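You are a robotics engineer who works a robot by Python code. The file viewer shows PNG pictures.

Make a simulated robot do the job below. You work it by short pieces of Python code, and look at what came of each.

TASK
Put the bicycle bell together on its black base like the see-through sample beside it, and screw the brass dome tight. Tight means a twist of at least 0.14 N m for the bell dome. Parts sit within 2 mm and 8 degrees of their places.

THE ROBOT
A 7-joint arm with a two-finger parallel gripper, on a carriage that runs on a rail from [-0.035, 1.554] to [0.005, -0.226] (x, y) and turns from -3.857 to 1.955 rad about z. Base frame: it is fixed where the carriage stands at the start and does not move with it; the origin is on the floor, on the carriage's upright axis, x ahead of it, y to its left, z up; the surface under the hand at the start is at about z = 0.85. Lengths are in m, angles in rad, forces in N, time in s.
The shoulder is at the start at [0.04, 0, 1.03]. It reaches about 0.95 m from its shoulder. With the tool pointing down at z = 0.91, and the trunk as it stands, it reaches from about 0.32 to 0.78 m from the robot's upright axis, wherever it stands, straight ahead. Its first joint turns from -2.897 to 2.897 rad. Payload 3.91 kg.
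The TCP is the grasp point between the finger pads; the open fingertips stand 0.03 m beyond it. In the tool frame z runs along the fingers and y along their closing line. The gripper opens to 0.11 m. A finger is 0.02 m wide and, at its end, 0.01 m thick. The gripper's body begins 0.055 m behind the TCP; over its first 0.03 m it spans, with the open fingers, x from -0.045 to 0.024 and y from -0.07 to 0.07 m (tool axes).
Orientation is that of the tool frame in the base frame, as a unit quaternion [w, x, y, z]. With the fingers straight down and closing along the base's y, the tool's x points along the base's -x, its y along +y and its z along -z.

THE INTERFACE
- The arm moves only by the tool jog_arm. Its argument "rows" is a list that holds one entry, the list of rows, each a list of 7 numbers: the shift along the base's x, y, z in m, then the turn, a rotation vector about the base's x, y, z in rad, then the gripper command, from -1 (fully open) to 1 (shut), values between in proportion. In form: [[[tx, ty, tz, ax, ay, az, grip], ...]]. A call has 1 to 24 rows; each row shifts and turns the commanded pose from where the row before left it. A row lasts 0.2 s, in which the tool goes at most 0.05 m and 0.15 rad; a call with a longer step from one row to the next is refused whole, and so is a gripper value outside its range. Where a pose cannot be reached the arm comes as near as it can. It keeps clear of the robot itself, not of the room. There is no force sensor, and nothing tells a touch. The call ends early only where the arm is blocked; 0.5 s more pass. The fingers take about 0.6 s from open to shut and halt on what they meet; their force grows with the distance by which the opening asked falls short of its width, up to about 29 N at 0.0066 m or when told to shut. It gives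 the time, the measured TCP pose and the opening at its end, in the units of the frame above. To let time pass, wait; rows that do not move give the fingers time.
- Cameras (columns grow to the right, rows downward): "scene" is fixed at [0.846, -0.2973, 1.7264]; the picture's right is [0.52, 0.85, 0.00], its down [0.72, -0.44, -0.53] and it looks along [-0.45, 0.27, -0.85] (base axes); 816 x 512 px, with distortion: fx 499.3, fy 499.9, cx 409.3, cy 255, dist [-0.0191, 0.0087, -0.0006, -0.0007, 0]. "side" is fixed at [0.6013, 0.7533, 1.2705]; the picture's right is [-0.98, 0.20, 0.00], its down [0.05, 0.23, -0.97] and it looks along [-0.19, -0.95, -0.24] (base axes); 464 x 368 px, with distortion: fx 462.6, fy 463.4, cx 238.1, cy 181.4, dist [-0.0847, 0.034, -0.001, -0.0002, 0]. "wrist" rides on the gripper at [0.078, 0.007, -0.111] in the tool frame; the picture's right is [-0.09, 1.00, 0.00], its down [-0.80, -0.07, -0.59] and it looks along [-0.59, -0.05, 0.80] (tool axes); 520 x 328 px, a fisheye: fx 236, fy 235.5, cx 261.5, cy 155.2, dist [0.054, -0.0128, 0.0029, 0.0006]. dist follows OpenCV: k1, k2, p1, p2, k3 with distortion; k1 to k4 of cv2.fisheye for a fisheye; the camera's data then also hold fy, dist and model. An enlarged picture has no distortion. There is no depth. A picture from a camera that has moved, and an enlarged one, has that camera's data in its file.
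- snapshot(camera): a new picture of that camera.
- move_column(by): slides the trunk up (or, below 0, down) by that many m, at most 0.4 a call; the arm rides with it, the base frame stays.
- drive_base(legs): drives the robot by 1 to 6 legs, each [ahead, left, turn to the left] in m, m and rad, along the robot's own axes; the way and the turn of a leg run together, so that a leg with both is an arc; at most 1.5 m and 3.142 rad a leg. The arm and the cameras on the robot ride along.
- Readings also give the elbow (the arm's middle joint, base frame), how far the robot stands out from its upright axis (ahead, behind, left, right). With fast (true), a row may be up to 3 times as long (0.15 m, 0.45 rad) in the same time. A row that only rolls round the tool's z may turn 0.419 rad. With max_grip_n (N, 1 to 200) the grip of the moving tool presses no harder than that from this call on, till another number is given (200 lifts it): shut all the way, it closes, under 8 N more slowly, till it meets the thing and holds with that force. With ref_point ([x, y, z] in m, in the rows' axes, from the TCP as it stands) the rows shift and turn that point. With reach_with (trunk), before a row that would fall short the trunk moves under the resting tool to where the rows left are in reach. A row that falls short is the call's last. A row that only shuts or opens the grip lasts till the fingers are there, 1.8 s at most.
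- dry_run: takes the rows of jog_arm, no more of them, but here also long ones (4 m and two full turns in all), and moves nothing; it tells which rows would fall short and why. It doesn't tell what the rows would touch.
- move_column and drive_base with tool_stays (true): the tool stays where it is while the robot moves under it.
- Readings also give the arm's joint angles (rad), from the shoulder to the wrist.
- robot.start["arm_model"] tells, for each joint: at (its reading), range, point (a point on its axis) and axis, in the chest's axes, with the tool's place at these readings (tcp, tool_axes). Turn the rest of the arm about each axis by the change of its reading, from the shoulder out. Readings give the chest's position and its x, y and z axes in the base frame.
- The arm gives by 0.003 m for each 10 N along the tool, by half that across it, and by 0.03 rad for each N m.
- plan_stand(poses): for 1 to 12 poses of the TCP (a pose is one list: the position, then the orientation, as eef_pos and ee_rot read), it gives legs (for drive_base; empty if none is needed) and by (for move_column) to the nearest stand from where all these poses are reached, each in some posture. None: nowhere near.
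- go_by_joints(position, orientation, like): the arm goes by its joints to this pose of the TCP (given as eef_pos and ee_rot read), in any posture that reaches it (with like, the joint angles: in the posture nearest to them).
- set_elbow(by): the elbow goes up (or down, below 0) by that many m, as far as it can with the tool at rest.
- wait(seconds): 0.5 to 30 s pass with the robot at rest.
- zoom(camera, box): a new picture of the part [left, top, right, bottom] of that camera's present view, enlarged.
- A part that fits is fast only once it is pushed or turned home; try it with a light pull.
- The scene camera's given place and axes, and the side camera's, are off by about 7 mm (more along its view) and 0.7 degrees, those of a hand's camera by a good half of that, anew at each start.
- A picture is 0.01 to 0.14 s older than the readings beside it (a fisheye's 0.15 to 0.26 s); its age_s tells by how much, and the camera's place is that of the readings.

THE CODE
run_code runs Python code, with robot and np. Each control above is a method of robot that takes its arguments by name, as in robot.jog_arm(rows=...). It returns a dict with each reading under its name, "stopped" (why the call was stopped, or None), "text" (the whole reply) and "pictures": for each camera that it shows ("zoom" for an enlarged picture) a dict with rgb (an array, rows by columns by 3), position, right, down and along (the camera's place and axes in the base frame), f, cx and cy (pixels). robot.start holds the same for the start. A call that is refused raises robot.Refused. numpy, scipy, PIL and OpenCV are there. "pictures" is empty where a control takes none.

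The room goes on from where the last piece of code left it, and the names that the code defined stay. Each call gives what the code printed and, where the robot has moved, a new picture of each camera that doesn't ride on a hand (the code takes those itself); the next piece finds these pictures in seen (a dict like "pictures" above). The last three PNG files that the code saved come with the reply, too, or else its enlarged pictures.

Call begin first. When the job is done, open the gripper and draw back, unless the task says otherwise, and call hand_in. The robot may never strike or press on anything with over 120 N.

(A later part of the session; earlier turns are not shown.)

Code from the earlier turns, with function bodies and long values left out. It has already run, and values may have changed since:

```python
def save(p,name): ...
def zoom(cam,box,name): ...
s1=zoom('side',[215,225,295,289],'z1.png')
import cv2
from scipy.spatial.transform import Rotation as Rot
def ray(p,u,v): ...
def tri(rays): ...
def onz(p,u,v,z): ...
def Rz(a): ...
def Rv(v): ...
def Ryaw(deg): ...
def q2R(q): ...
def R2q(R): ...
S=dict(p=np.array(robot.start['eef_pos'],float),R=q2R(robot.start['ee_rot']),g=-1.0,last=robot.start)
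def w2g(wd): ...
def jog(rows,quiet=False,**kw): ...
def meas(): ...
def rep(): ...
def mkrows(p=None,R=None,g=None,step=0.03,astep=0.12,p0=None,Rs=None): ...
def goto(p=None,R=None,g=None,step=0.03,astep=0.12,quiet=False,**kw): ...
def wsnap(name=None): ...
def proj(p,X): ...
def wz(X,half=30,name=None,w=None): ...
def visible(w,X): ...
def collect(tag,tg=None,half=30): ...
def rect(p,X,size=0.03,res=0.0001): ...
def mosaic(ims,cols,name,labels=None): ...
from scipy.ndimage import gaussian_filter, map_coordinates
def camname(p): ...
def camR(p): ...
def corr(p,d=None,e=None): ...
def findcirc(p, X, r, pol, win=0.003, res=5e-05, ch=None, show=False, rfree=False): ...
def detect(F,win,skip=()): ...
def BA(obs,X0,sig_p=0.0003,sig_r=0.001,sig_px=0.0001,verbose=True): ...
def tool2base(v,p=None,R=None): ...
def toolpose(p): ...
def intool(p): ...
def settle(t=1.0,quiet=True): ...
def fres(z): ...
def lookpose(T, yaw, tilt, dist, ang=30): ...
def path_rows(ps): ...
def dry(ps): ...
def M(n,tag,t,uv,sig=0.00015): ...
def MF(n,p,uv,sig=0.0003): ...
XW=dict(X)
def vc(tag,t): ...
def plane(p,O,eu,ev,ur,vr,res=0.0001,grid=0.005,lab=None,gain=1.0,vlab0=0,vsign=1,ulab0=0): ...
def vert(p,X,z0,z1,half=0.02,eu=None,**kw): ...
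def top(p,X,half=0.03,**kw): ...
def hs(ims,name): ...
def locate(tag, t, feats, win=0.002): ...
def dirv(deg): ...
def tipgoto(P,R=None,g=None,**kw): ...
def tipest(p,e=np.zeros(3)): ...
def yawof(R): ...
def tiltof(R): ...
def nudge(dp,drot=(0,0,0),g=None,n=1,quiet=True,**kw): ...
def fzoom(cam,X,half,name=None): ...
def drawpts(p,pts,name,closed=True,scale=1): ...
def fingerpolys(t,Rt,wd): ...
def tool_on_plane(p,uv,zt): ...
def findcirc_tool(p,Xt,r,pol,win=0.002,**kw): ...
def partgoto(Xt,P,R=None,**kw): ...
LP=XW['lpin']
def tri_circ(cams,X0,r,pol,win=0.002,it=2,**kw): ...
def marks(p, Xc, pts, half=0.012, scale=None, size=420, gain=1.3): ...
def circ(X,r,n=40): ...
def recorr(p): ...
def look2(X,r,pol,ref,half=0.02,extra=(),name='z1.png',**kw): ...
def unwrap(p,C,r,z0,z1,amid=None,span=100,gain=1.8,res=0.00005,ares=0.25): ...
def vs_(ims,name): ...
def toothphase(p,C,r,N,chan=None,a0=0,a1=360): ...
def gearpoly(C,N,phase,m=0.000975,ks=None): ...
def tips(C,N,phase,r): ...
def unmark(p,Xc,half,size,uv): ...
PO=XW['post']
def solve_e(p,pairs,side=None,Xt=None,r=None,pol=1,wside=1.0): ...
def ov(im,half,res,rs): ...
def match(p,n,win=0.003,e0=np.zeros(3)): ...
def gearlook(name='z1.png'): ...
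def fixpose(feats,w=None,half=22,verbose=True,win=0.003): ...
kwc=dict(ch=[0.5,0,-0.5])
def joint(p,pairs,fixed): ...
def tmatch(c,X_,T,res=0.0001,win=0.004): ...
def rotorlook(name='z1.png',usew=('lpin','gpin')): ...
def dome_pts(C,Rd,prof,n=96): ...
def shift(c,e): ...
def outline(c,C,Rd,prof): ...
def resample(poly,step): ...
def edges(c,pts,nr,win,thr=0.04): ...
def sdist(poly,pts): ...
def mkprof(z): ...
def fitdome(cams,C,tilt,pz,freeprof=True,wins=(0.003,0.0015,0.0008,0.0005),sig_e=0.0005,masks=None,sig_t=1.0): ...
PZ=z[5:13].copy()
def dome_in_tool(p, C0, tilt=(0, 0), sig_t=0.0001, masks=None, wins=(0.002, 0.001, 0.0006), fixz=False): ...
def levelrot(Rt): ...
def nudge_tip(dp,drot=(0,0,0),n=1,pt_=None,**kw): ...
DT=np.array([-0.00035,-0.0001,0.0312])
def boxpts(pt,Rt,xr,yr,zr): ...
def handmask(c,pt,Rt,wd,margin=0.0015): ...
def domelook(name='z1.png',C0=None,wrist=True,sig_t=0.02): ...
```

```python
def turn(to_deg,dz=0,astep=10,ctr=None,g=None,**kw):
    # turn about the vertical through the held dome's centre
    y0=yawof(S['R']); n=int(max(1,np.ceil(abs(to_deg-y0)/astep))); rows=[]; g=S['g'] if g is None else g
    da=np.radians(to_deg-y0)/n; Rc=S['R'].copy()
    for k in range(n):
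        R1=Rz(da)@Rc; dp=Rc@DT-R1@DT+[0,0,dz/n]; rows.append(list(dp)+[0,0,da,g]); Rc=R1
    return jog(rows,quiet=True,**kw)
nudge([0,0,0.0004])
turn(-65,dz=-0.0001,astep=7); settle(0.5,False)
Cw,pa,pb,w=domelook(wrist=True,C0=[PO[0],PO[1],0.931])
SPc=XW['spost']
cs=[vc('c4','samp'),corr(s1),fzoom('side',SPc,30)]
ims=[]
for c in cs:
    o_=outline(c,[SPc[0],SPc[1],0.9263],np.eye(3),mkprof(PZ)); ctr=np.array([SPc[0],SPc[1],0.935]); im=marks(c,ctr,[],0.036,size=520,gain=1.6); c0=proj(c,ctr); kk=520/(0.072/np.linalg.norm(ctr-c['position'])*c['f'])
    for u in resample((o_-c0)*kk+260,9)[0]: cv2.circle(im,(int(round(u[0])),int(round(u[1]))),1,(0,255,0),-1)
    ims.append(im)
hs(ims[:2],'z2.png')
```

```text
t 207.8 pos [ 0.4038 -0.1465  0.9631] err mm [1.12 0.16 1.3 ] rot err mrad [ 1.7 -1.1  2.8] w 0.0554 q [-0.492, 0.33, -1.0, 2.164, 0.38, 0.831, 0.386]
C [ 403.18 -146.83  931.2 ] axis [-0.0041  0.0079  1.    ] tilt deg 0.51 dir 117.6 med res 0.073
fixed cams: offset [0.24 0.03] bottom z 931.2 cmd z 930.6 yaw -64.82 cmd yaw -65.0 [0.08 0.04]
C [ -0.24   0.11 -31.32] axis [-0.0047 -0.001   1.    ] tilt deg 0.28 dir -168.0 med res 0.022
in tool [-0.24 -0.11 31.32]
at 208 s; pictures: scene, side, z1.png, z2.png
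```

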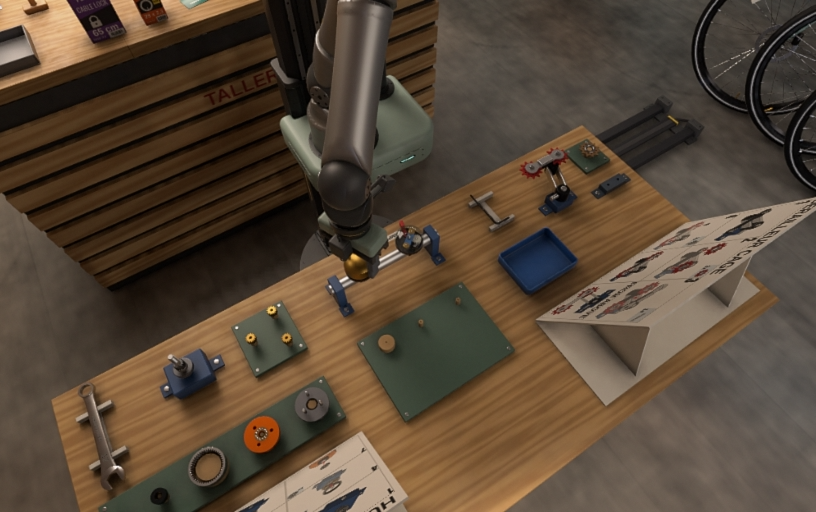

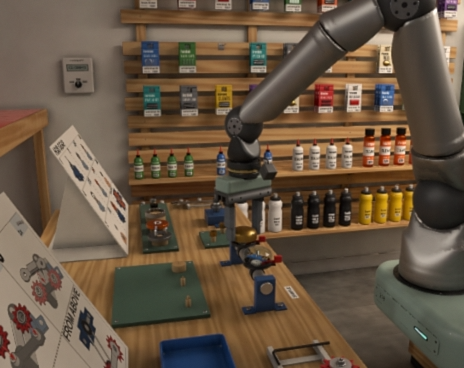

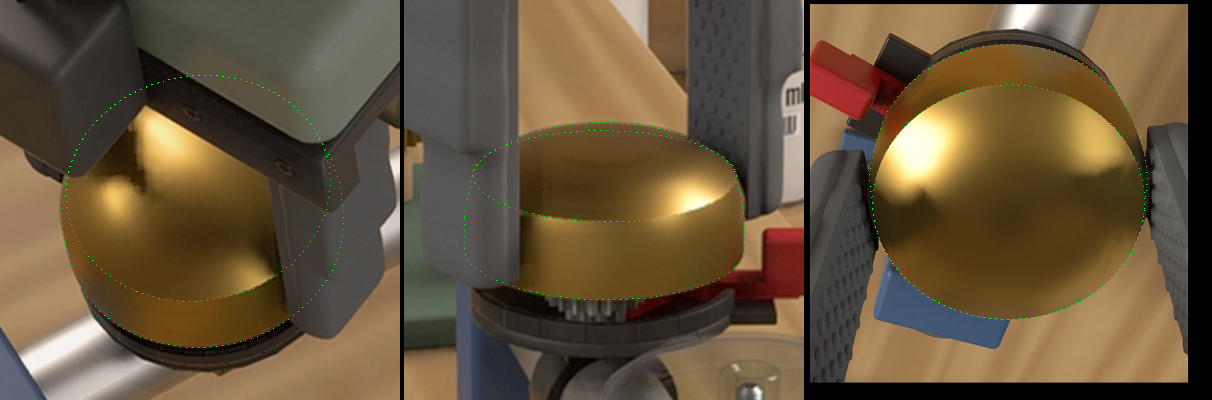

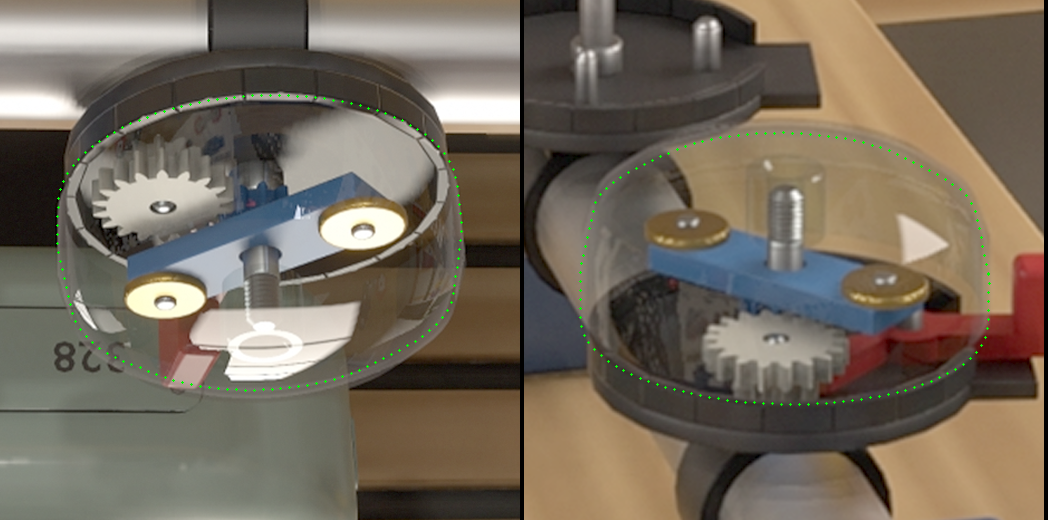

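```python
import io, contextlib
log=[]
def quietlook(z_guess):
    with contextlib.redirect_stdout(io.StringIO()):
        Cw,pa,pb,w=domelook(wrist=False,C0=[PO[0],PO[1],z_guess],sig_t=0.003)
    pt,Rt=toolpose(w); return Cw,yawof(Rt)-yawof(S['R']),pt+Rt@DT
OPEN=w2g(0.064)
def stroke(zd,force=9,y0=45,y1=-65,dz=-0.0003,astep=11):
    jog([[0,0,0,0,0,0,OPEN]],quiet=True)
    cur=S['p']+S['R']@DT; nudge(np.array([PO[0]-0.0002,PO[1],zd+0.0001])-cur)
    turn(y0,astep=18)
    o=jog([[0,0,0,0,0,0,1]],quiet=True,max_grip_n=force); wd=o['width']
    turn(y1,dz=dz,astep=astep); settle(0.5)
    Cw,lag,H=quietlook(zd+dz)
    log.append((Cw[2],lag)); print('dome z %.2f off %s lag %.1f mrad  w %.4f/%.4f hand-dome %s q7 %.3f q1 %.2f'%(Cw[2]*1000,np.round((Cw-PO)[:2]*1000,2),np.radians(lag)*1000,wd,S['last']['width'],np.round((H-Cw)*1000,1),S['last']['joint angles'][6],S['last']['joint angles'][0]))
    return Cw[2]
Cw,lag,H=quietlook(0.931); zd=Cw[2]; print(zd,lag)
for k in range(3): zd=stroke(zd)
```

```text
0.9311801171810894 0.1784373352611226
dome z 930.93 off [-0.1   0.02] lag 1.0 mrad  w 0.0562/0.0562 hand-dome [ 1.1 -0.1 -0.6] q7 0.386 q1 -0.50
dome z 930.70 off [0.18 0.03] lag -0.7 mrad  w 0.0556/0.0556 hand-dome [ 0.8 -0.1 -0.4] q7 0.401 q1 -0.48
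dome z 930.46 off [-0.11  0.06] lag 0.2 mrad  w 0.0556/0.0556 hand-dome [ 1.2 -0.3  0.1] q7 0.403 q1 -0.48
at 228 s; pictures: scene, side, z1.png
```

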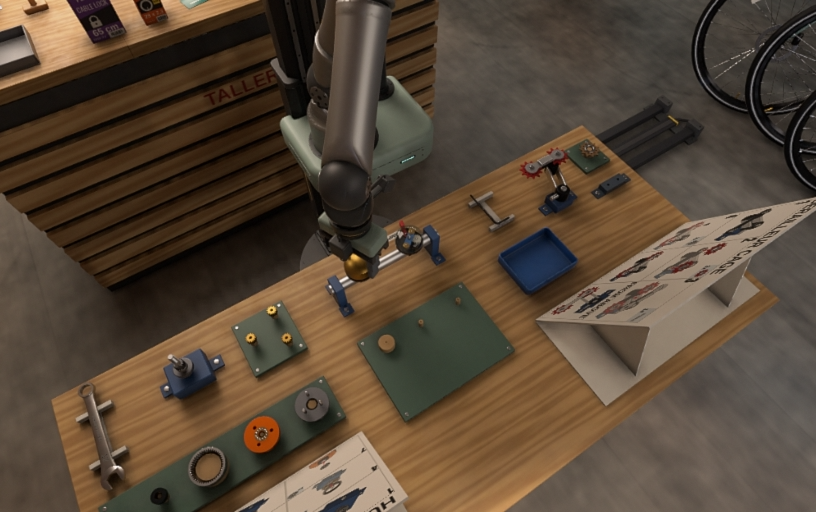

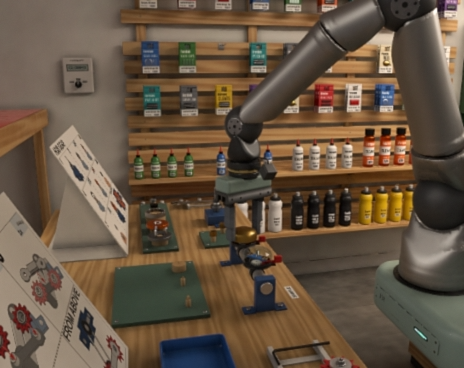

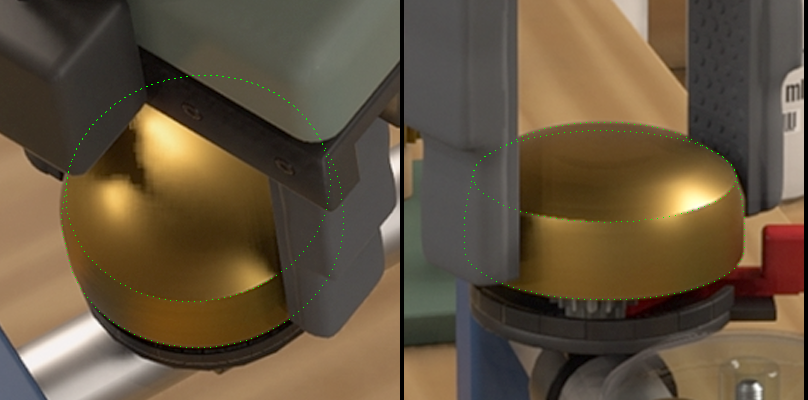

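```python
for k in range(7):
    z0=zd; zd=stroke(zd)
    if np.radians(log[-1][1])>0.005 or z0-zd<0.0001: break
```

```text
dome z 930.22 off [0.06 0.11] lag 2.9 mrad  w 0.0550/0.0550 hand-dome [-0.1 -0.3  1.7] q7 0.400 q1 -0.47
dome z 929.97 off [0.02 0.12] lag -0.3 mrad  w 0.0545/0.0545 hand-dome [ 0.2 -0.5  0. ] q7 0.398 q1 -0.48
dome z 929.74 off [0.06 0.14] lag -1.2 mrad  w 0.0549/0.0551 hand-dome [ 0.1 -0.6  0.7] q7 0.407 q1 -0.47
dome z 929.48 off [0.05 0.14] lag -6.7 mrad  w 0.0554/0.0552 hand-dome [ 0.2 -0.2  1.5] q7 0.429 q1 -0.46
dome z 929.27 off [0.03 0.15] lag -0.0 mrad  w 0.0556/0.0556 hand-dome [ 0.6 -1.3  2.3] q7 0.429 q1 -0.46
dome z 929.01 off [0.08 0.14] lag -6.2 mrad  w 0.0558/0.0558 hand-dome [-0.3 -1.5  2.4] q7 0.428 q1 -0.46
dome z 928.76 off [0.06 0.13] lag -8.3 mrad  w 0.0559/0.0559 hand-dome [0.2 0.4 2.8] q7 0.442 q1 -0.46
at 275 s; pictures: scene, side, z1.png
```

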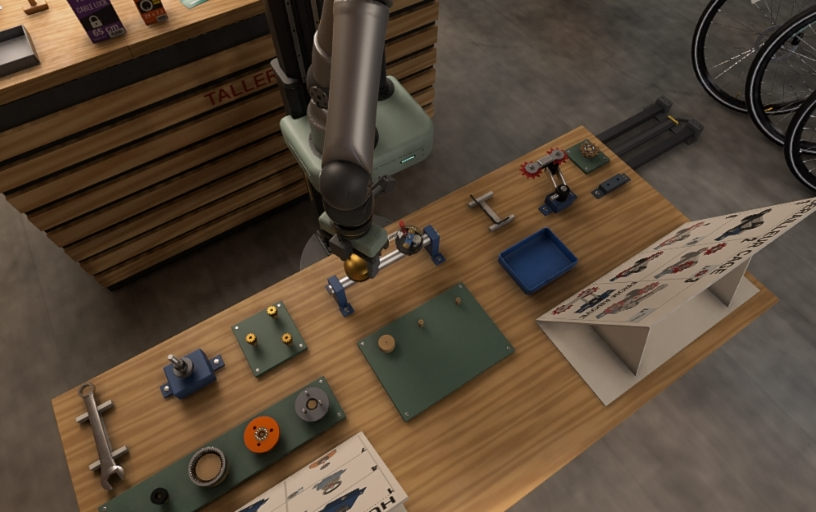

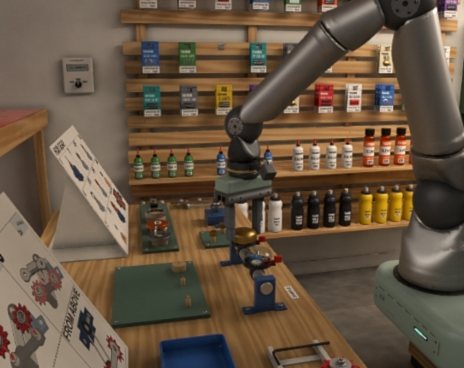

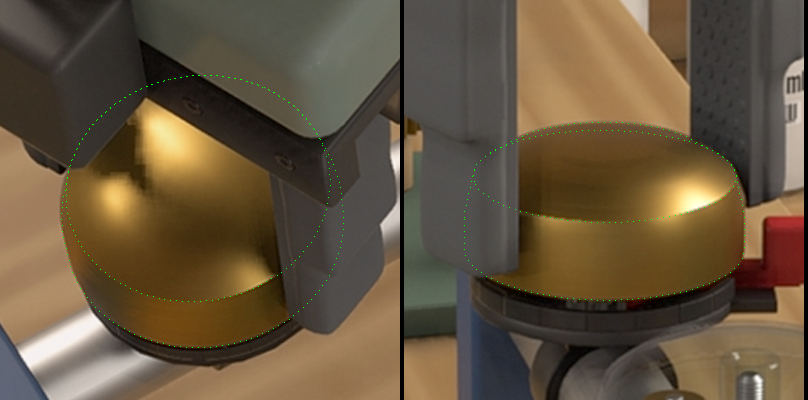

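```python
def dev(tag=''):
    w=wsnap(); pt,Rt=toolpose(w); p_,R_=meas()
    print(tag,'cam-cmd',np.round((pt-S['p'])*1000,2),'read-cmd',np.round((p_-S['p'])*1000,2),'rot',np.round(Rot.from_matrix(Rt@S['R'].T).as_rotvec()*1000,1),'w',S['last']['width'],'trunk',S['last']['trunk travel left (down, up)'],S['last']['robot x, y, heading'])
    return pt,Rt
dev('held'); o=jog([[0,0,0,0,0,0,OPEN]],quiet=True); settle(0.5); dev('open'); print(o['text'])
turn(-10,astep=18); settle(0.5); dev('-10')
turn(45,astep=18); settle(0.5); dev('45')
turn(-10,astep=11); settle(0.5); dev('-10')
turn(-65,astep=11); settle(0.5); dev('-65')
```

```text
held cam-cmd [0.41 0.69 2.71] read-cmd [ 1.62 -0.59  2.99] rot [-6.  -0.7 -8.3] w 0.0559 trunk [-0.475, 0.115] [0.0001, -0.0007, -0.001]
open cam-cmd [-0.25 -1.    2.1 ] read-cmd [-0.28  0.31  2.49] rot [-2.4 -2.5 -3.8] w 0.0635 trunk [-0.475, 0.115] [0.0001, -0.0007, -0.001]
time: 275.6
eef_pos: [0.4025, -0.1458, 0.9625]
ee_rot: [0.001, 0.539, 0.842, 0.0]
width: 0.0635
joint angles: [-0.452, 0.307, -0.944, 2.164, 0.34, 0.822, 0.433]
elbow: [0.1772, 0.0325, 1.386]
joints allow a turn about the tool's z of: [3.316, -3.665]
trunk travel left (down, up): [-0.475, 0.115]
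robot x, y, heading: [-0.0, -0.0007, -0.001]
stands out: [0.464, 0.209, 1.766, 0.438]
chest position: [0.0019, -0.0001, 1.0301]
chest axes: [[1.0, 0.0, 0.0], [0.0, 1.0, -0.0001], [0.0, 0.0001, 1.0]]
-10 cam-cmd [-0.16  0.6   2.86] read-cmd [-0.21  1.11  1.69] rot [ 0.7 -2.9 -6.1] w 0.0635 trunk [-0.475, 0.115] [0.0001, -0.0007, -0.001]
45 cam-cmd [ 0.36 -0.52  2.95] read-cmd [-0.22  1.54  1.59] rot [-3.1  0.8 -3.4] w 0.0635 trunk [-0.475, 0.115] [0.0001, -0.0007, -0.001]
-10 cam-cmd [0.35 0.23 2.51] read-cmd [-0.11  1.21  1.69] rot [-3.3  2.8 -3.7] w 0.0635 trunk [-0.475, 0.115] [0.0001, -0.0007, -0.001]
-65 cam-cmd [-0.59  0.88  2.69] read-cmd [0.32 0.41 2.19] rot [-0.1  2.6 -3.3] w 0.0635 trunk [-0.475, 0.115] [0.0001, -0.0007, -0.001]
at 283 s; pictures: scene, side
```

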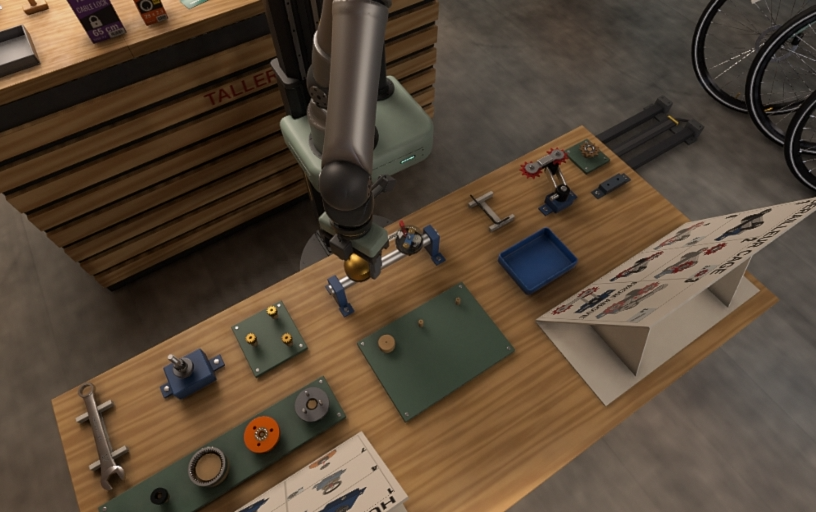

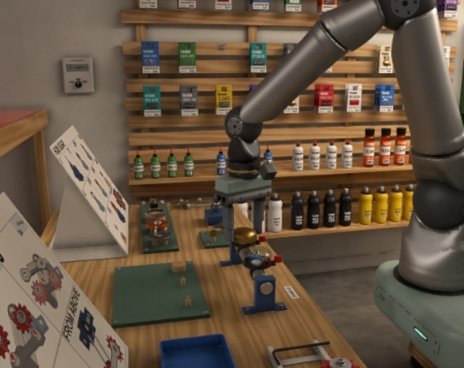

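```python
S['p']=S['p']+[0,0,0.0031]; S['R']=Rv([-0.0015,0,-0.004])@S['R']
goto(S['p'],Ryaw(-65),quiet=True)
def stroke2(zd,force=9,y0=45,stops=(17.5,-10,-37.5,-65),astep=7,maxlag=None):
    jog([[0,0,0,0,0,0,OPEN]],quiet=True)
    turn(y0+4,astep=18); settle(0.5)
    pt,Rt=toolpose(wsnap()); err=pt-S['p']; rerr=Rot.from_matrix(Rt@S['R'].T).as_rotvec()
    # fold a clear drift into the bookkeeping
    if abs(err[2]+0.0003)>0.0007: S['p']=S['p']+[0,0,err[2]+0.0003]
    for k in (0,1):
        if abs(err[k])>0.0012: S['p'][k]+=err[k]*0.6
    if np.linalg.norm(rerr[:2])>0.006: S['R']=Rv([rerr[0]*0.6,rerr[1]*0.6,0])@S['R']
    partgoto(DT,[PO[0]-0.0001,PO[1],zd+0.0001],Ryaw(y0+2),quiet=True); turn(y0); settle(0.5)
    pt,Rt=toolpose(wsnap()); l0=np.radians(yawof(Rt)-yawof(S['R']))
    o=jog([[0,0,0,0,0,0,1]],quiet=True,max_grip_n=force); wd=o['width']; lags=[]; yp=y0
    for y in stops:
        turn(y,dz=(y-yp)/360*0.0008,astep=astep); yp=y; settle(0.5); pt,Rt=toolpose(wsnap()); lags.append(np.radians(yawof(Rt)-yawof(S['R']))-l0)
        if maxlag and lags[-1]>maxlag: break
    Cw,lag,H=quietlook(zd-0.0002)
    print('dome z %.2f off %s l0 %.1f lags %s w %.4f/%.4f hand-dome %s'%(Cw[2]*1000,np.round((Cw-PO)[:2]*1000,2),l0*1000,np.round(np.array(lags)*1000,1),wd,S['last']['width'],np.round((H-Cw)*1000,1)),'drift',np.round(err*1000,1),np.round(rerr*1000,1))
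    return Cw[2],lags
for k in range(3):
    z0=zd; zd,lags=stroke2(zd)
    if max(lags)>0.007 or z0-zd<0.0001: break
```

```text
dome z 928.50 off [-0.01  0.13] l0 0.1 lags [-1.4  0.7 -3.6 -6. ] w 0.0555/0.0555 hand-dome [-0.5 -0.1 -1.4] drift [-0.1  1.5 -0.9] [-1.8 -1.1 -1.7]
dome z 928.26 off [0.02 0.12] l0 -0.6 lags [-2.4 -1.1 -0.4  3.4] w 0.0556/0.0554 hand-dome [-0.7 -0.3  0.1] drift [ 0.4 -0.8 -0.4] [-0.3  2.3  0.4]
dome z 928.12 off [-0.03  0.12] l0 0.3 lags [-3.   1.7  2.1  1.2] w 0.0550/0.0552 hand-dome [-1.  -0.4  0.6] drift [-0.4 -1.4 -0.4] [-0.7  3.8 -4. ]
at 320 s; pictures: scene, side, z1.png
```

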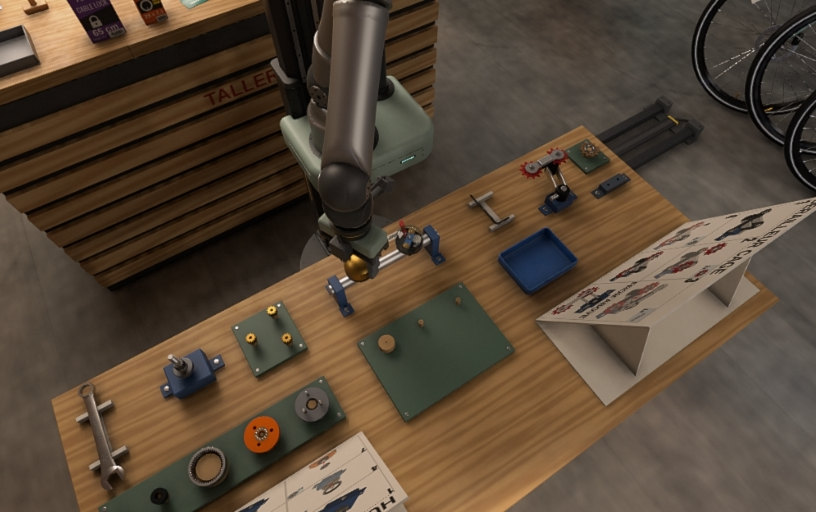

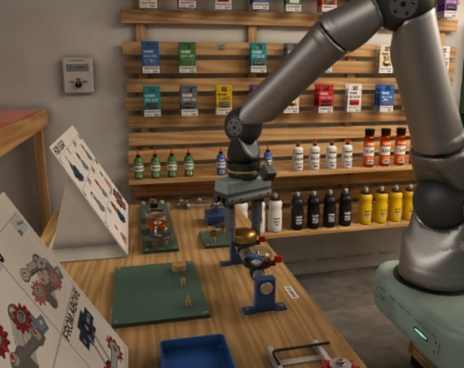

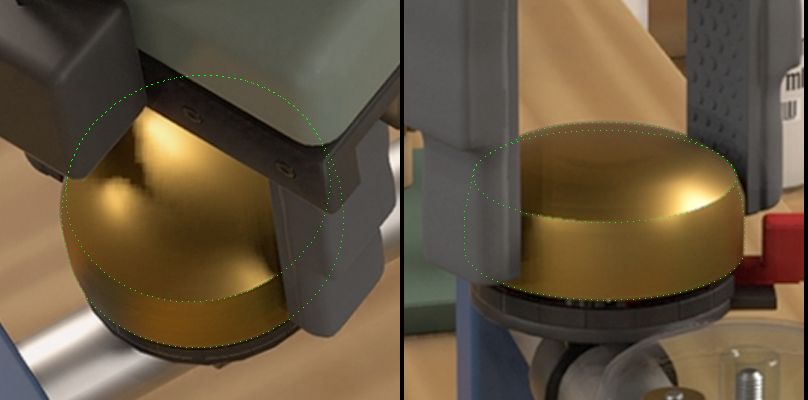

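```python
z0=zd; zd,lags=stroke2(zd,stops=(35,25,15,5,-15,-35,-65)); dev('held')
o=jog([[0,0,0,0,0,0,OPEN]],quiet=True); settle(0.5); dev('open')
p=wz([PO[0],PO[1],0.94],60,'z2.png')
```

```text
dome z 928.13 off [-0.02  0.12] l0 2.0 lags [ 6.1  4.   5.9  5.  -0.1  2.3 -1.2] w 0.0550/0.0550 hand-dome [-0.2 -1.9 -1.6] drift [-2.3 -0.1  0.8] [-1.3  3.1  2.6]
held cam-cmd [-0.18 -1.83 -1.46] read-cmd [ 0.62 -1.69 -1.58] rot [ 1.5 -2.8  0.8] w 0.055 trunk [-0.475, 0.115] [0.0001, -0.0007, -0.001]
open cam-cmd [-0.17 -1.83 -1.45] read-cmd [ 0.62 -1.69 -1.58] rot [ 1.5 -2.8  0.8] w 0.0641 trunk [-0.475, 0.115] [0.0001, -0.0007, -0.001]
at 336 s; pictures: scene, side, z1.png, z2.png
```

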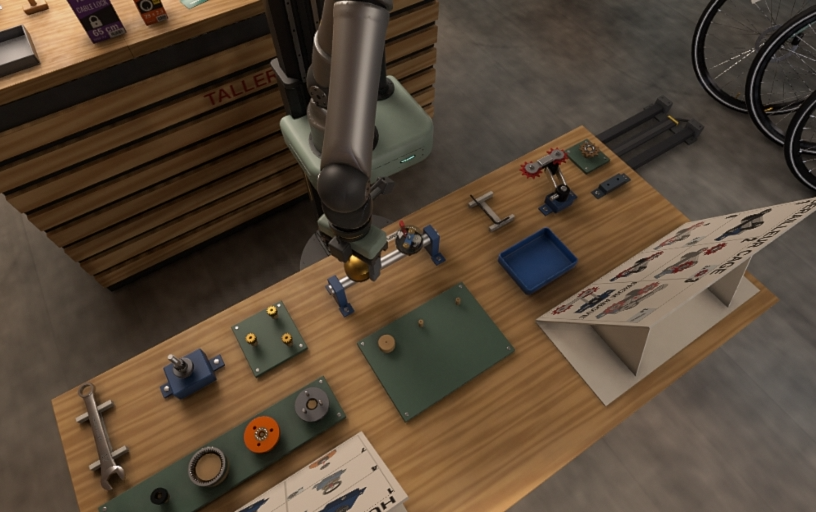

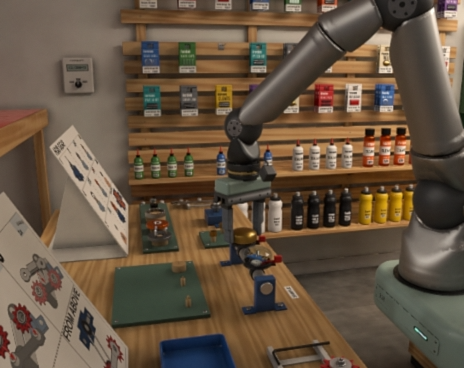

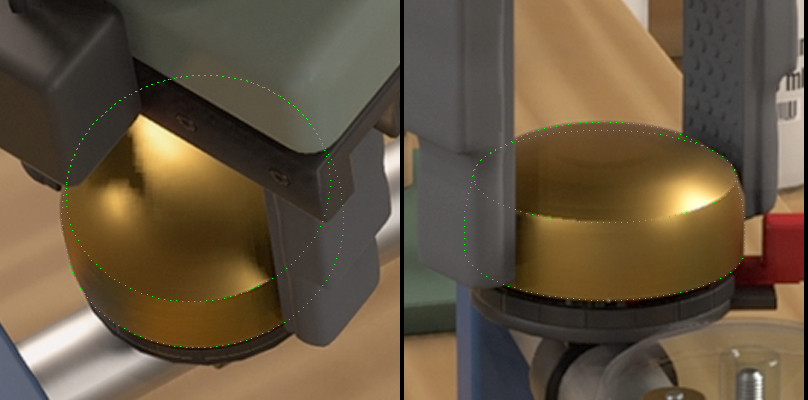

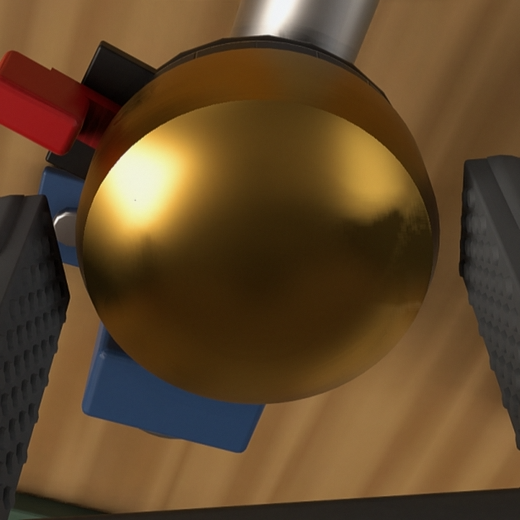

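```python
DS=np.array([PO[0],PO[1]+0.0001,0.92812])
def rimprofile(p,C,r,a0,a1,step=0.25,win=0.0012):
    a=np.radians(np.arange(a0,a1,step)); rs=np.arange(-win,win,0.00002)
    P=np.zeros((len(a),len(rs),3)); P[...,0]=C[0]+(r+rs)[None]*np.cos(a)[:,None]; P[...,1]=C[1]+(r+rs)[None]*np.sin(a)[:,None]; P[...,2]=C[2]
    uv=proj(p,P); im=np.asarray(p['rgb']).astype(float)
    Pf=np.stack([map_coordinates(im[...,ch],[uv[...,1],uv[...,0]],order=3,mode='nearest') for ch in range(3)],-1)
    g=np.linalg.norm(gaussian_filter(Pf,(1,4,0),order=(0,1,0)),axis=-1); j=np.clip(g.argmax(1),1,len(rs)-2); i=np.arange(len(a))
    dj=0.5*(g[i,j-1]-g[i,j+1])/(g[i,j-1]-2*g[i,j]+g[i,j+1]-1e-9)
    return np.degrees(a),rs[j]+dj*0.00002,Pf
w=wsnap(); ac=yawof(S['R'])+180
p=wz(DS+dirv(ac)*0.018+[0,0,0.010],42,'z2.png',w); pc=corr(p); print(p['f'])
ims=[]
import numpy.polynomial.polynomial as Pn
for r,h in ((PZ[3],PZ[4]),(PZ[0],0)):
    a,dr,Pf=rimprofile(pc,DS+[0,0,h],r,ac-55,ac+55,win=0.002)
    rr_=dr-Pn.polyval(a-ac,Pn.polyfit(a-ac,dr,5)); amp=[(N,abs((rr_*np.exp(1j*N*np.radians(a))).mean())*2000) for N in range(16,130)]
    print(sorted([(round(float(x),4),N) for N,x in amp])[::-1][:8],rr_.std()*1000)
    im=np.ascontiguousarray(cv2.resize(np.clip(Pf,0,255).astype(np.uint8).transpose(1,0,2),None,fx=2,fy=1)); ims.append(im)
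    pl=np.zeros((150,im.shape[1],3),np.uint8); cv2.polylines(pl,[np.c_[np.arange(len(a))*2,75-rr_*1000*500].astype(np.int32)],False,(255,255,255)); ims.append(pl)
vs_(ims,'z1.png')
```

```text
1372.1
[(0.0312, 65), (0.0304, 66), (0.0284, 64), (0.0276, 21), (0.0275, 22), (0.0267, 32), (0.0263, 33), (0.0263, 28)] 0.114824236678845
[(0.245, 22), (0.2341, 23), (0.2312, 21), (0.2173, 31), (0.2172, 32), (0.205, 20), (0.1992, 30), (0.1929, 33)] 0.48249504913548696
at 336 s; pictures: z2.png, z1.png
```

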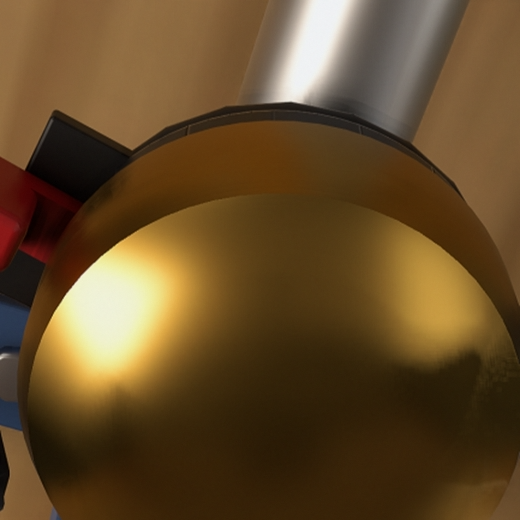

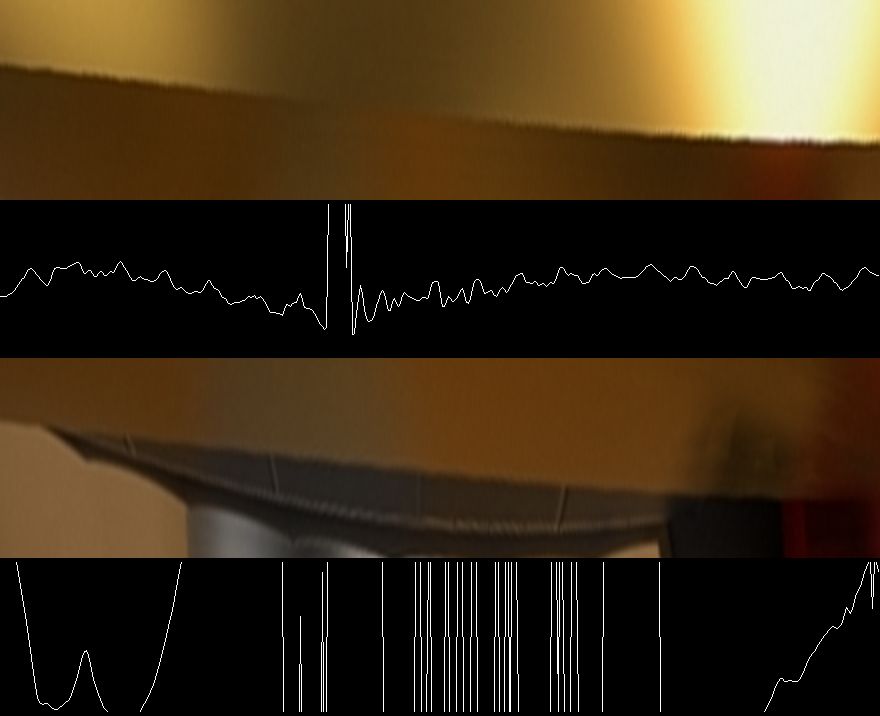

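```python
def fliptool(p):
    q=dict(intool(p)); Fm=np.diag([1.,-1,-1])
    for k in ('position','right','down','along'): q[k]=Fm@q[k]
    return q
Fm=np.diag([1.,-1,-1])
def facetphase(q,C):
    a,dr,Pf=rimprofile(q,C+[0,0,PZ[4]],PZ[3],-65,65,win=0.0006)
    from scipy.ndimage import median_filter, uniform_filter1d
    con=np.linalg.norm(Pf[:,8]-Pf[:,-8],axis=1); wgt=np.clip((con-10)/40,0,1)
    sm=uniform_filter1d(median_filter(dr,9),23); rr_=np.clip(dr-sm,-0.00004,0.00004)
    c=(wgt*rr_*np.exp(1j*64*np.radians(a))).sum()/wgt.sum()
    return np.degrees(np.angle(c))/64,abs(c)*2000
def state(tag='',pr=True):
    w=wsnap(); pt,Rt=toolpose(w)
    p=wz(DS+[0,0,0.01],56,None,w)
    with contextlib.redirect_stdout(io.StringIO()): Ct,tl,im=dome_in_tool(p,Rt.T@(DS-pt))
    p2=wz(DS+dirv(yawof(Rt)+180)*0.016+[0,0,0.012],42,None,w); ph,amp=facetphase(fliptool(p2),Fm@Ct)
    ps=wz((XW['sA']+XW['sB'])/2,30,None,w); an=[]
    for n in ('sA','sB'):
        Xw=XW[n]-[0,0,0.001]; Xt=Ct+Rt.T@(Xw-DS); P=findcirc_tool(ps,Xt,0.0058,-1,**kwc)[0]
        v=Fm@(P-Ct); vw=Xw-DS; an.append(np.degrees(np.arctan2(vw[1],vw[0])-np.arctan2(v[1],v[0])))
    xdir=np.mean(an); yaw=(xdir+360)%360-180
    out=dict(yaw=yaw,cmd=yawof(S['R']),read=yawof(Rt),phase=(ph+yaw)%5.625,amp=amp,Ct=Ct,w=S['last']['width'])
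    if pr: print('%s cmd %.2f lag img %.1f read %.1f mrad | dome phase %.2f (amp %.3f) | Ct %s w %.4f'%(tag,out['cmd'],np.radians(yaw-out['cmd'])*1000,np.radians(out['read']-out['cmd'])*1000,out['phase'],amp,np.round(Ct*1000,2),out['w']))
    return out
S['p']=S['p']+[0,-0.001,-0.001]
turn(8,astep=15); partgoto(DT,DS,Ryaw(6),quiet=True); settle(0.5); st=state('start')
nudge(S['R']@(st['Ct']-DT)); S['p']=DS-S['R']@DT
for y in (3,1.5,0,-1.5,-3,-6):
    turn(y); settle(0.5); st=state('open')
```

```text
start cmd 6.00 lag img -4.0 read -3.7 mrad | dome phase 4.95 (amp 0.011) | Ct [ 0.25  0.53 31.79] w 0.0641
open cmd 3.00 lag img 0.8 read 3.4 mrad | dome phase 4.85 (amp 0.012) | Ct [-0.45 -0.05 30.91] w 0.0641
open cmd 1.50 lag img 1.4 read 1.8 mrad | dome phase 4.91 (amp 0.012) | Ct [-0.41  0.02 30.72] w 0.0641
open cmd 0.00 lag img 0.3 read 2.3 mrad | dome phase 4.85 (amp 0.011) | Ct [-0.46  0.01 30.81] w 0.0641
open cmd -1.50 lag img -0.6 read 1.6 mrad | dome phase 4.94 (amp 0.011) | Ct [-0.44  0.08 31.68] w 0.0641
open cmd -3.00 lag img 0.1 read -0.2 mrad | dome phase 4.84 (amp 0.012) | Ct [-0.46  0.03 31.82] w 0.0641
open cmd -6.00 lag img 0.6 read 2.1 mrad | dome phase 4.86 (amp 0.013) | Ct [-0.93 -0.37 31.73] w 0.0641
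at 345 s; pictures: scene, side, 835_zoom.png, 836_zoom.png, 837_zoom.png
```

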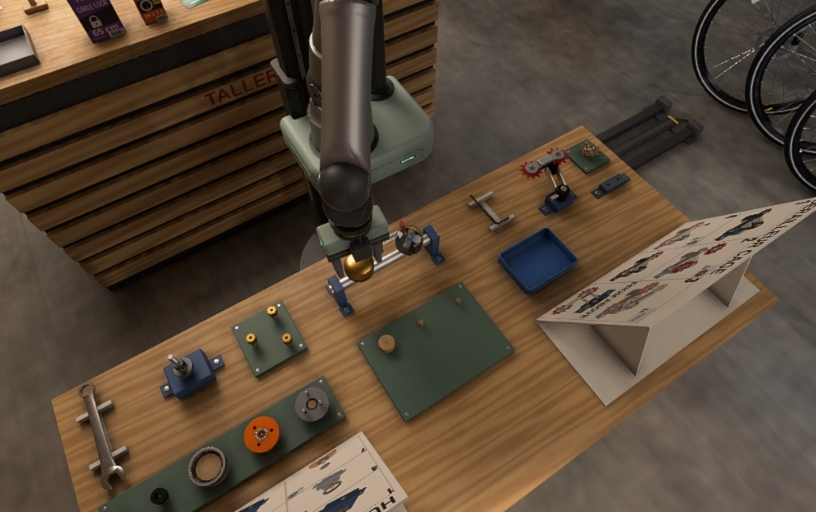

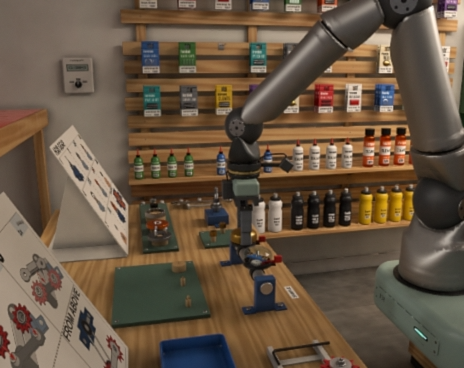

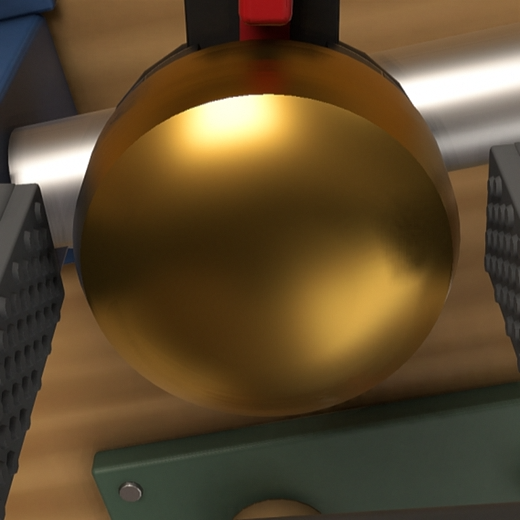

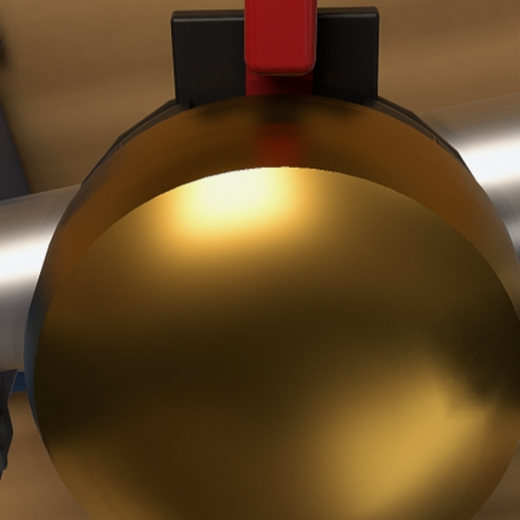

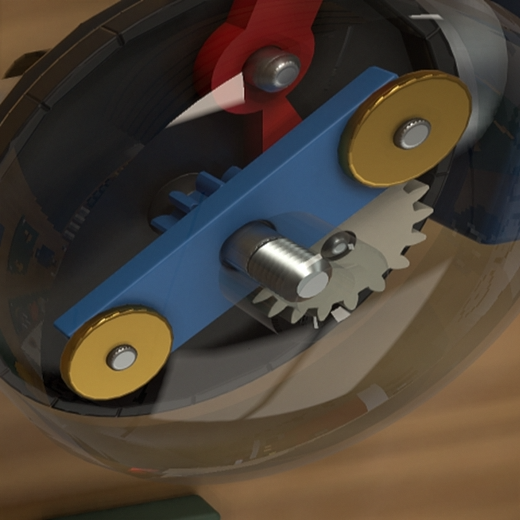

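```python
turn(9); turn(6); settle(0.5); st=state('open')
jog([[0,0,0,0,0,0,1]],quiet=True,max_grip_n=9); settle(0.5); st=state('closed')
for y in (5,4,3,1.5,0,-1.5,-3):
    turn(y); settle(0.5); st=state('9N')
jog([[0,0,0,0,0,0,OPEN]],quiet=True); settle(0.5); st=state('open')
save(wsnap(),'w.png')
```

```text
open cmd 6.00 lag img -0.3 read -0.1 mrad | dome phase 4.73 (amp 0.012) | Ct [-0.93 -0.45 31.71] w 0.0641
closed cmd 6.00 lag img -0.0 read -0.1 mrad | dome phase 4.92 (amp 0.013) | Ct [-0.9  -0.09 31.67] w 0.0557
9N cmd 5.00 lag img 2.8 read 4.0 mrad | dome phase 4.71 (amp 0.012) | Ct [-0.84 -0.04 31.5 ] w 0.0550
9N cmd 4.00 lag img 4.2 read 5.3 mrad | dome phase 4.91 (amp 0.011) | Ct [-0.85 -0.04 31.5 ] w 0.0550
9N cmd 3.00 lag img 2.5 read 2.3 mrad | dome phase 4.76 (amp 0.014) | Ct [-0.91 -0.08 31.73] w 0.0550
9N cmd 1.50 lag img 3.4 read 0.3 mrad | dome phase 4.84 (amp 0.013) | Ct [-0.85 -0.07 31.6 ] w 0.0549
9N cmd -0.00 lag img 0.9 read 2.8 mrad | dome phase 4.79 (amp 0.013) | Ct [-0.73 -0.04 31.27] w 0.0546
9N cmd -1.50 lag img 7.3 read 9.3 mrad | dome phase 4.83 (amp 0.014) | Ct [-0.88 -0.07 31.38] w 0.0547
9N cmd -3.00 lag img 5.9 read 7.0 mrad | dome phase 4.87 (amp 0.013) | Ct [-0.84 -0.04 31.28] w 0.0549
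open cmd -3.00 lag img -3.1 read -1.5 mrad | dome phase 4.66 (amp 0.012) | Ct [-0.88 -0.05 31.33] w 0.0637
at 355 s; pictures: scene, side, w.png
```

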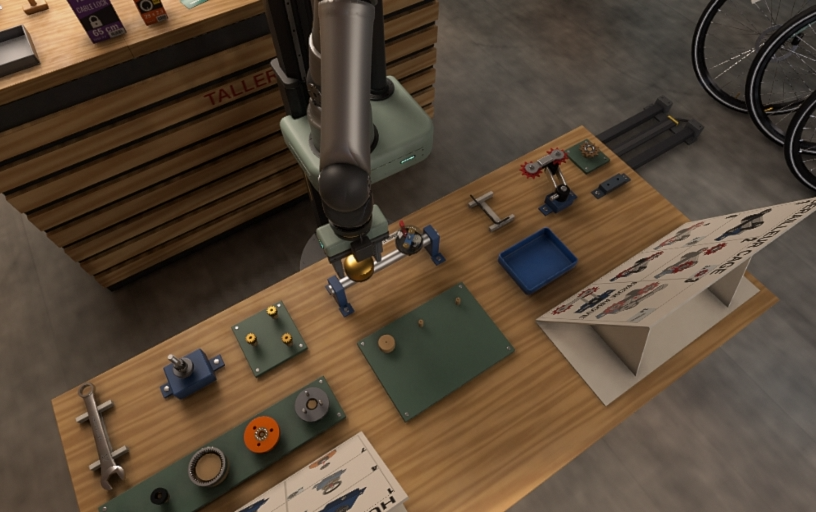

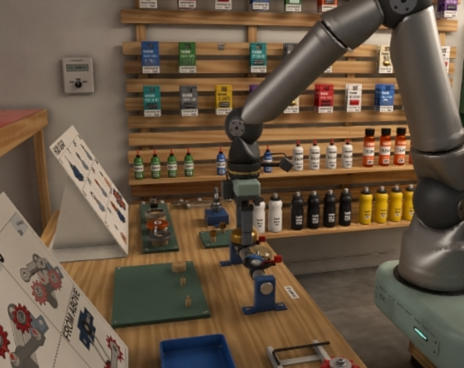

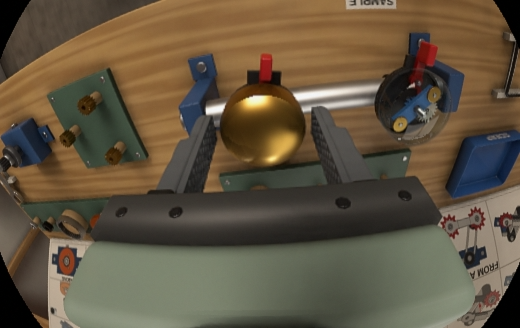

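```python
for y0,y1 in ((1,-1.5),(-2,-4.5),(-5,-8),(-9,-12)):
    turn(y0+3); turn(y0); settle(0.5); a0=state('open  ',False)
    jog([[0,0,0,0,0,0,1]],quiet=True,max_grip_n=9)
    turn(y1,astep=1.5); settle(0.5); a1=state('loaded',False)
    jog([[0,0,0,0,0,0,OPEN]],quiet=True); settle(0.5); a2=state('open  ',False)
    lag=lambda a: np.radians(a['yaw']-a['cmd'])*1000
    print('lag open %.1f loaded %.1f released %.1f mrad -> spring-back %.1f mrad = %.2f N m | dome phase %.2f %.2f %.2f'%(lag(a0),lag(a1),lag(a2),lag(a1)-lag(a2),(lag(a1)-lag(a2))/30,a0['phase'],a1['phase'],a2['phase']),np.round(a2['Ct']*1000,1))
save(wsnap(),'w.png')
```

```text
lag open -1.8 loaded 6.9 released -0.6 mrad -> spring-back 7.4 mrad = 0.25 N m | dome phase 4.85 4.79 4.89 [-0.9 -0.1 31.4]
lag open -0.4 loaded 11.1 released 2.8 mrad -> spring-back 8.3 mrad = 0.28 N m | dome phase 4.89 4.75 4.97 [-0.9 -0.1 31.5]
lag open -3.8 loaded 3.3 released -4.5 mrad -> spring-back 7.8 mrad = 0.26 N m | dome phase 4.90 4.55 4.82 [-1.  -0.  31.3]
lag open 1.4 loaded 4.0 released -3.5 mrad -> spring-back 7.4 mrad = 0.25 N m | dome phase 4.79 4.84 4.84 [-1.1 -0.1 31.5]
at 374 s; pictures: scene, side, w.png
```

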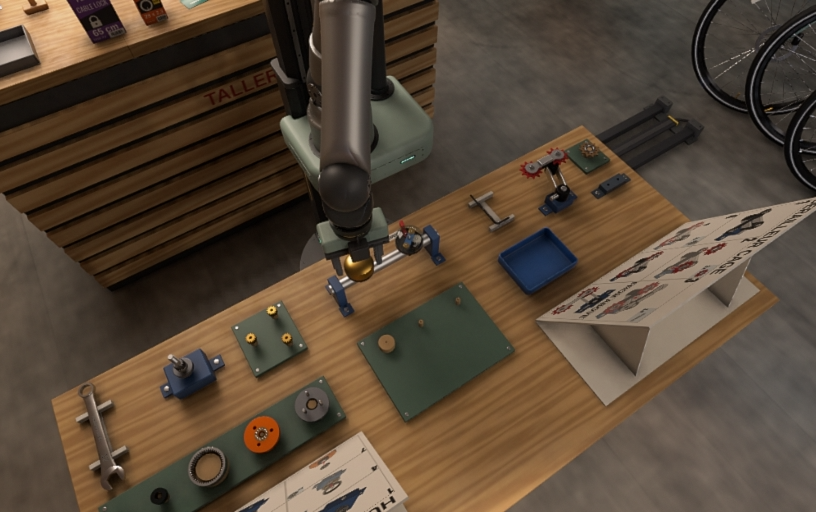

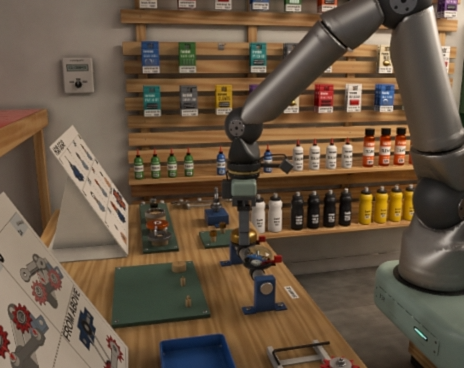

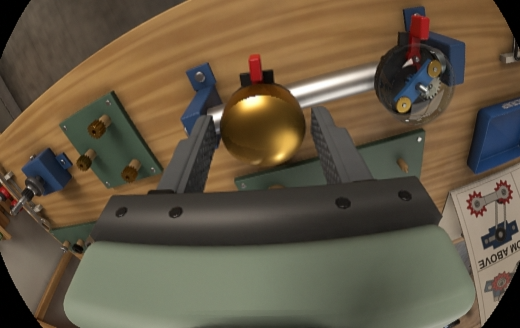

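```python
jog([[0,0,0,0,0,0,w2g(0.072)]],quiet=True); nudge([0,0,0.05],n=5); goto([0.43,-0.09,1.05],Ryaw(0),g=-1,quiet=True,max_grip_n=200); settle(0.5)
w=wsnap(); pm=corr(wz([0.392,-0.145,0.93],40,None,w)); psm=corr(wz([0.39,-0.036,0.93],40,None,w))
hs([top(pm,[*LP[:2],0.9352],0.036,res=0.00012,gain=1.2),top(psm,[*XW['slpin'][:2],0.9352],0.036,res=0.00012,gain=1.2)],'z1.png')
goto([0.42,0.0,1.2],quiet=True); goto([0.41,0.15,1.23]); settle(1.0)
pb=fzoom('side',PO+[0,0.05,-0.012],32); pa=fzoom('scene',(PO+XW['spost'])/2,46,'z3.png')
vs_([vert(pb,PO,0.908,0.960,0.05,eu=[-0.977,0.215,0],res=0.000125),vert(pb,XW['spost'],0.908,0.960,0.05,eu=[-0.969,0.246,0],res=0.000125,gain=1.3)],'z2.png')
zz,ims=fitdome([pa,pb],DS,[0,0],PZ,freeprof=False,wins=(0.001,0.0006),sig_t=0.05); print((zz[:3]-PO)*1000)
```

```text
t 380.9 pos [0.4084 0.1506 1.228 ] err mm [-1.6  0.6 -2. ] rot err mrad [-4.  4.  2.] w 0.1096 q [-0.665, 0.0, -0.278, 1.607, -0.002, 1.539, 0.386]
C [ 402.92 -146.82  928.09] axis [0.001  0.0077 1.    ] tilt deg 0.45 dir 82.3 med res 0.065
[ -0.0159   0.0454 -17.1588]
at 382 s; pictures: scene, side, z1.png, z3.png, z2.png
```

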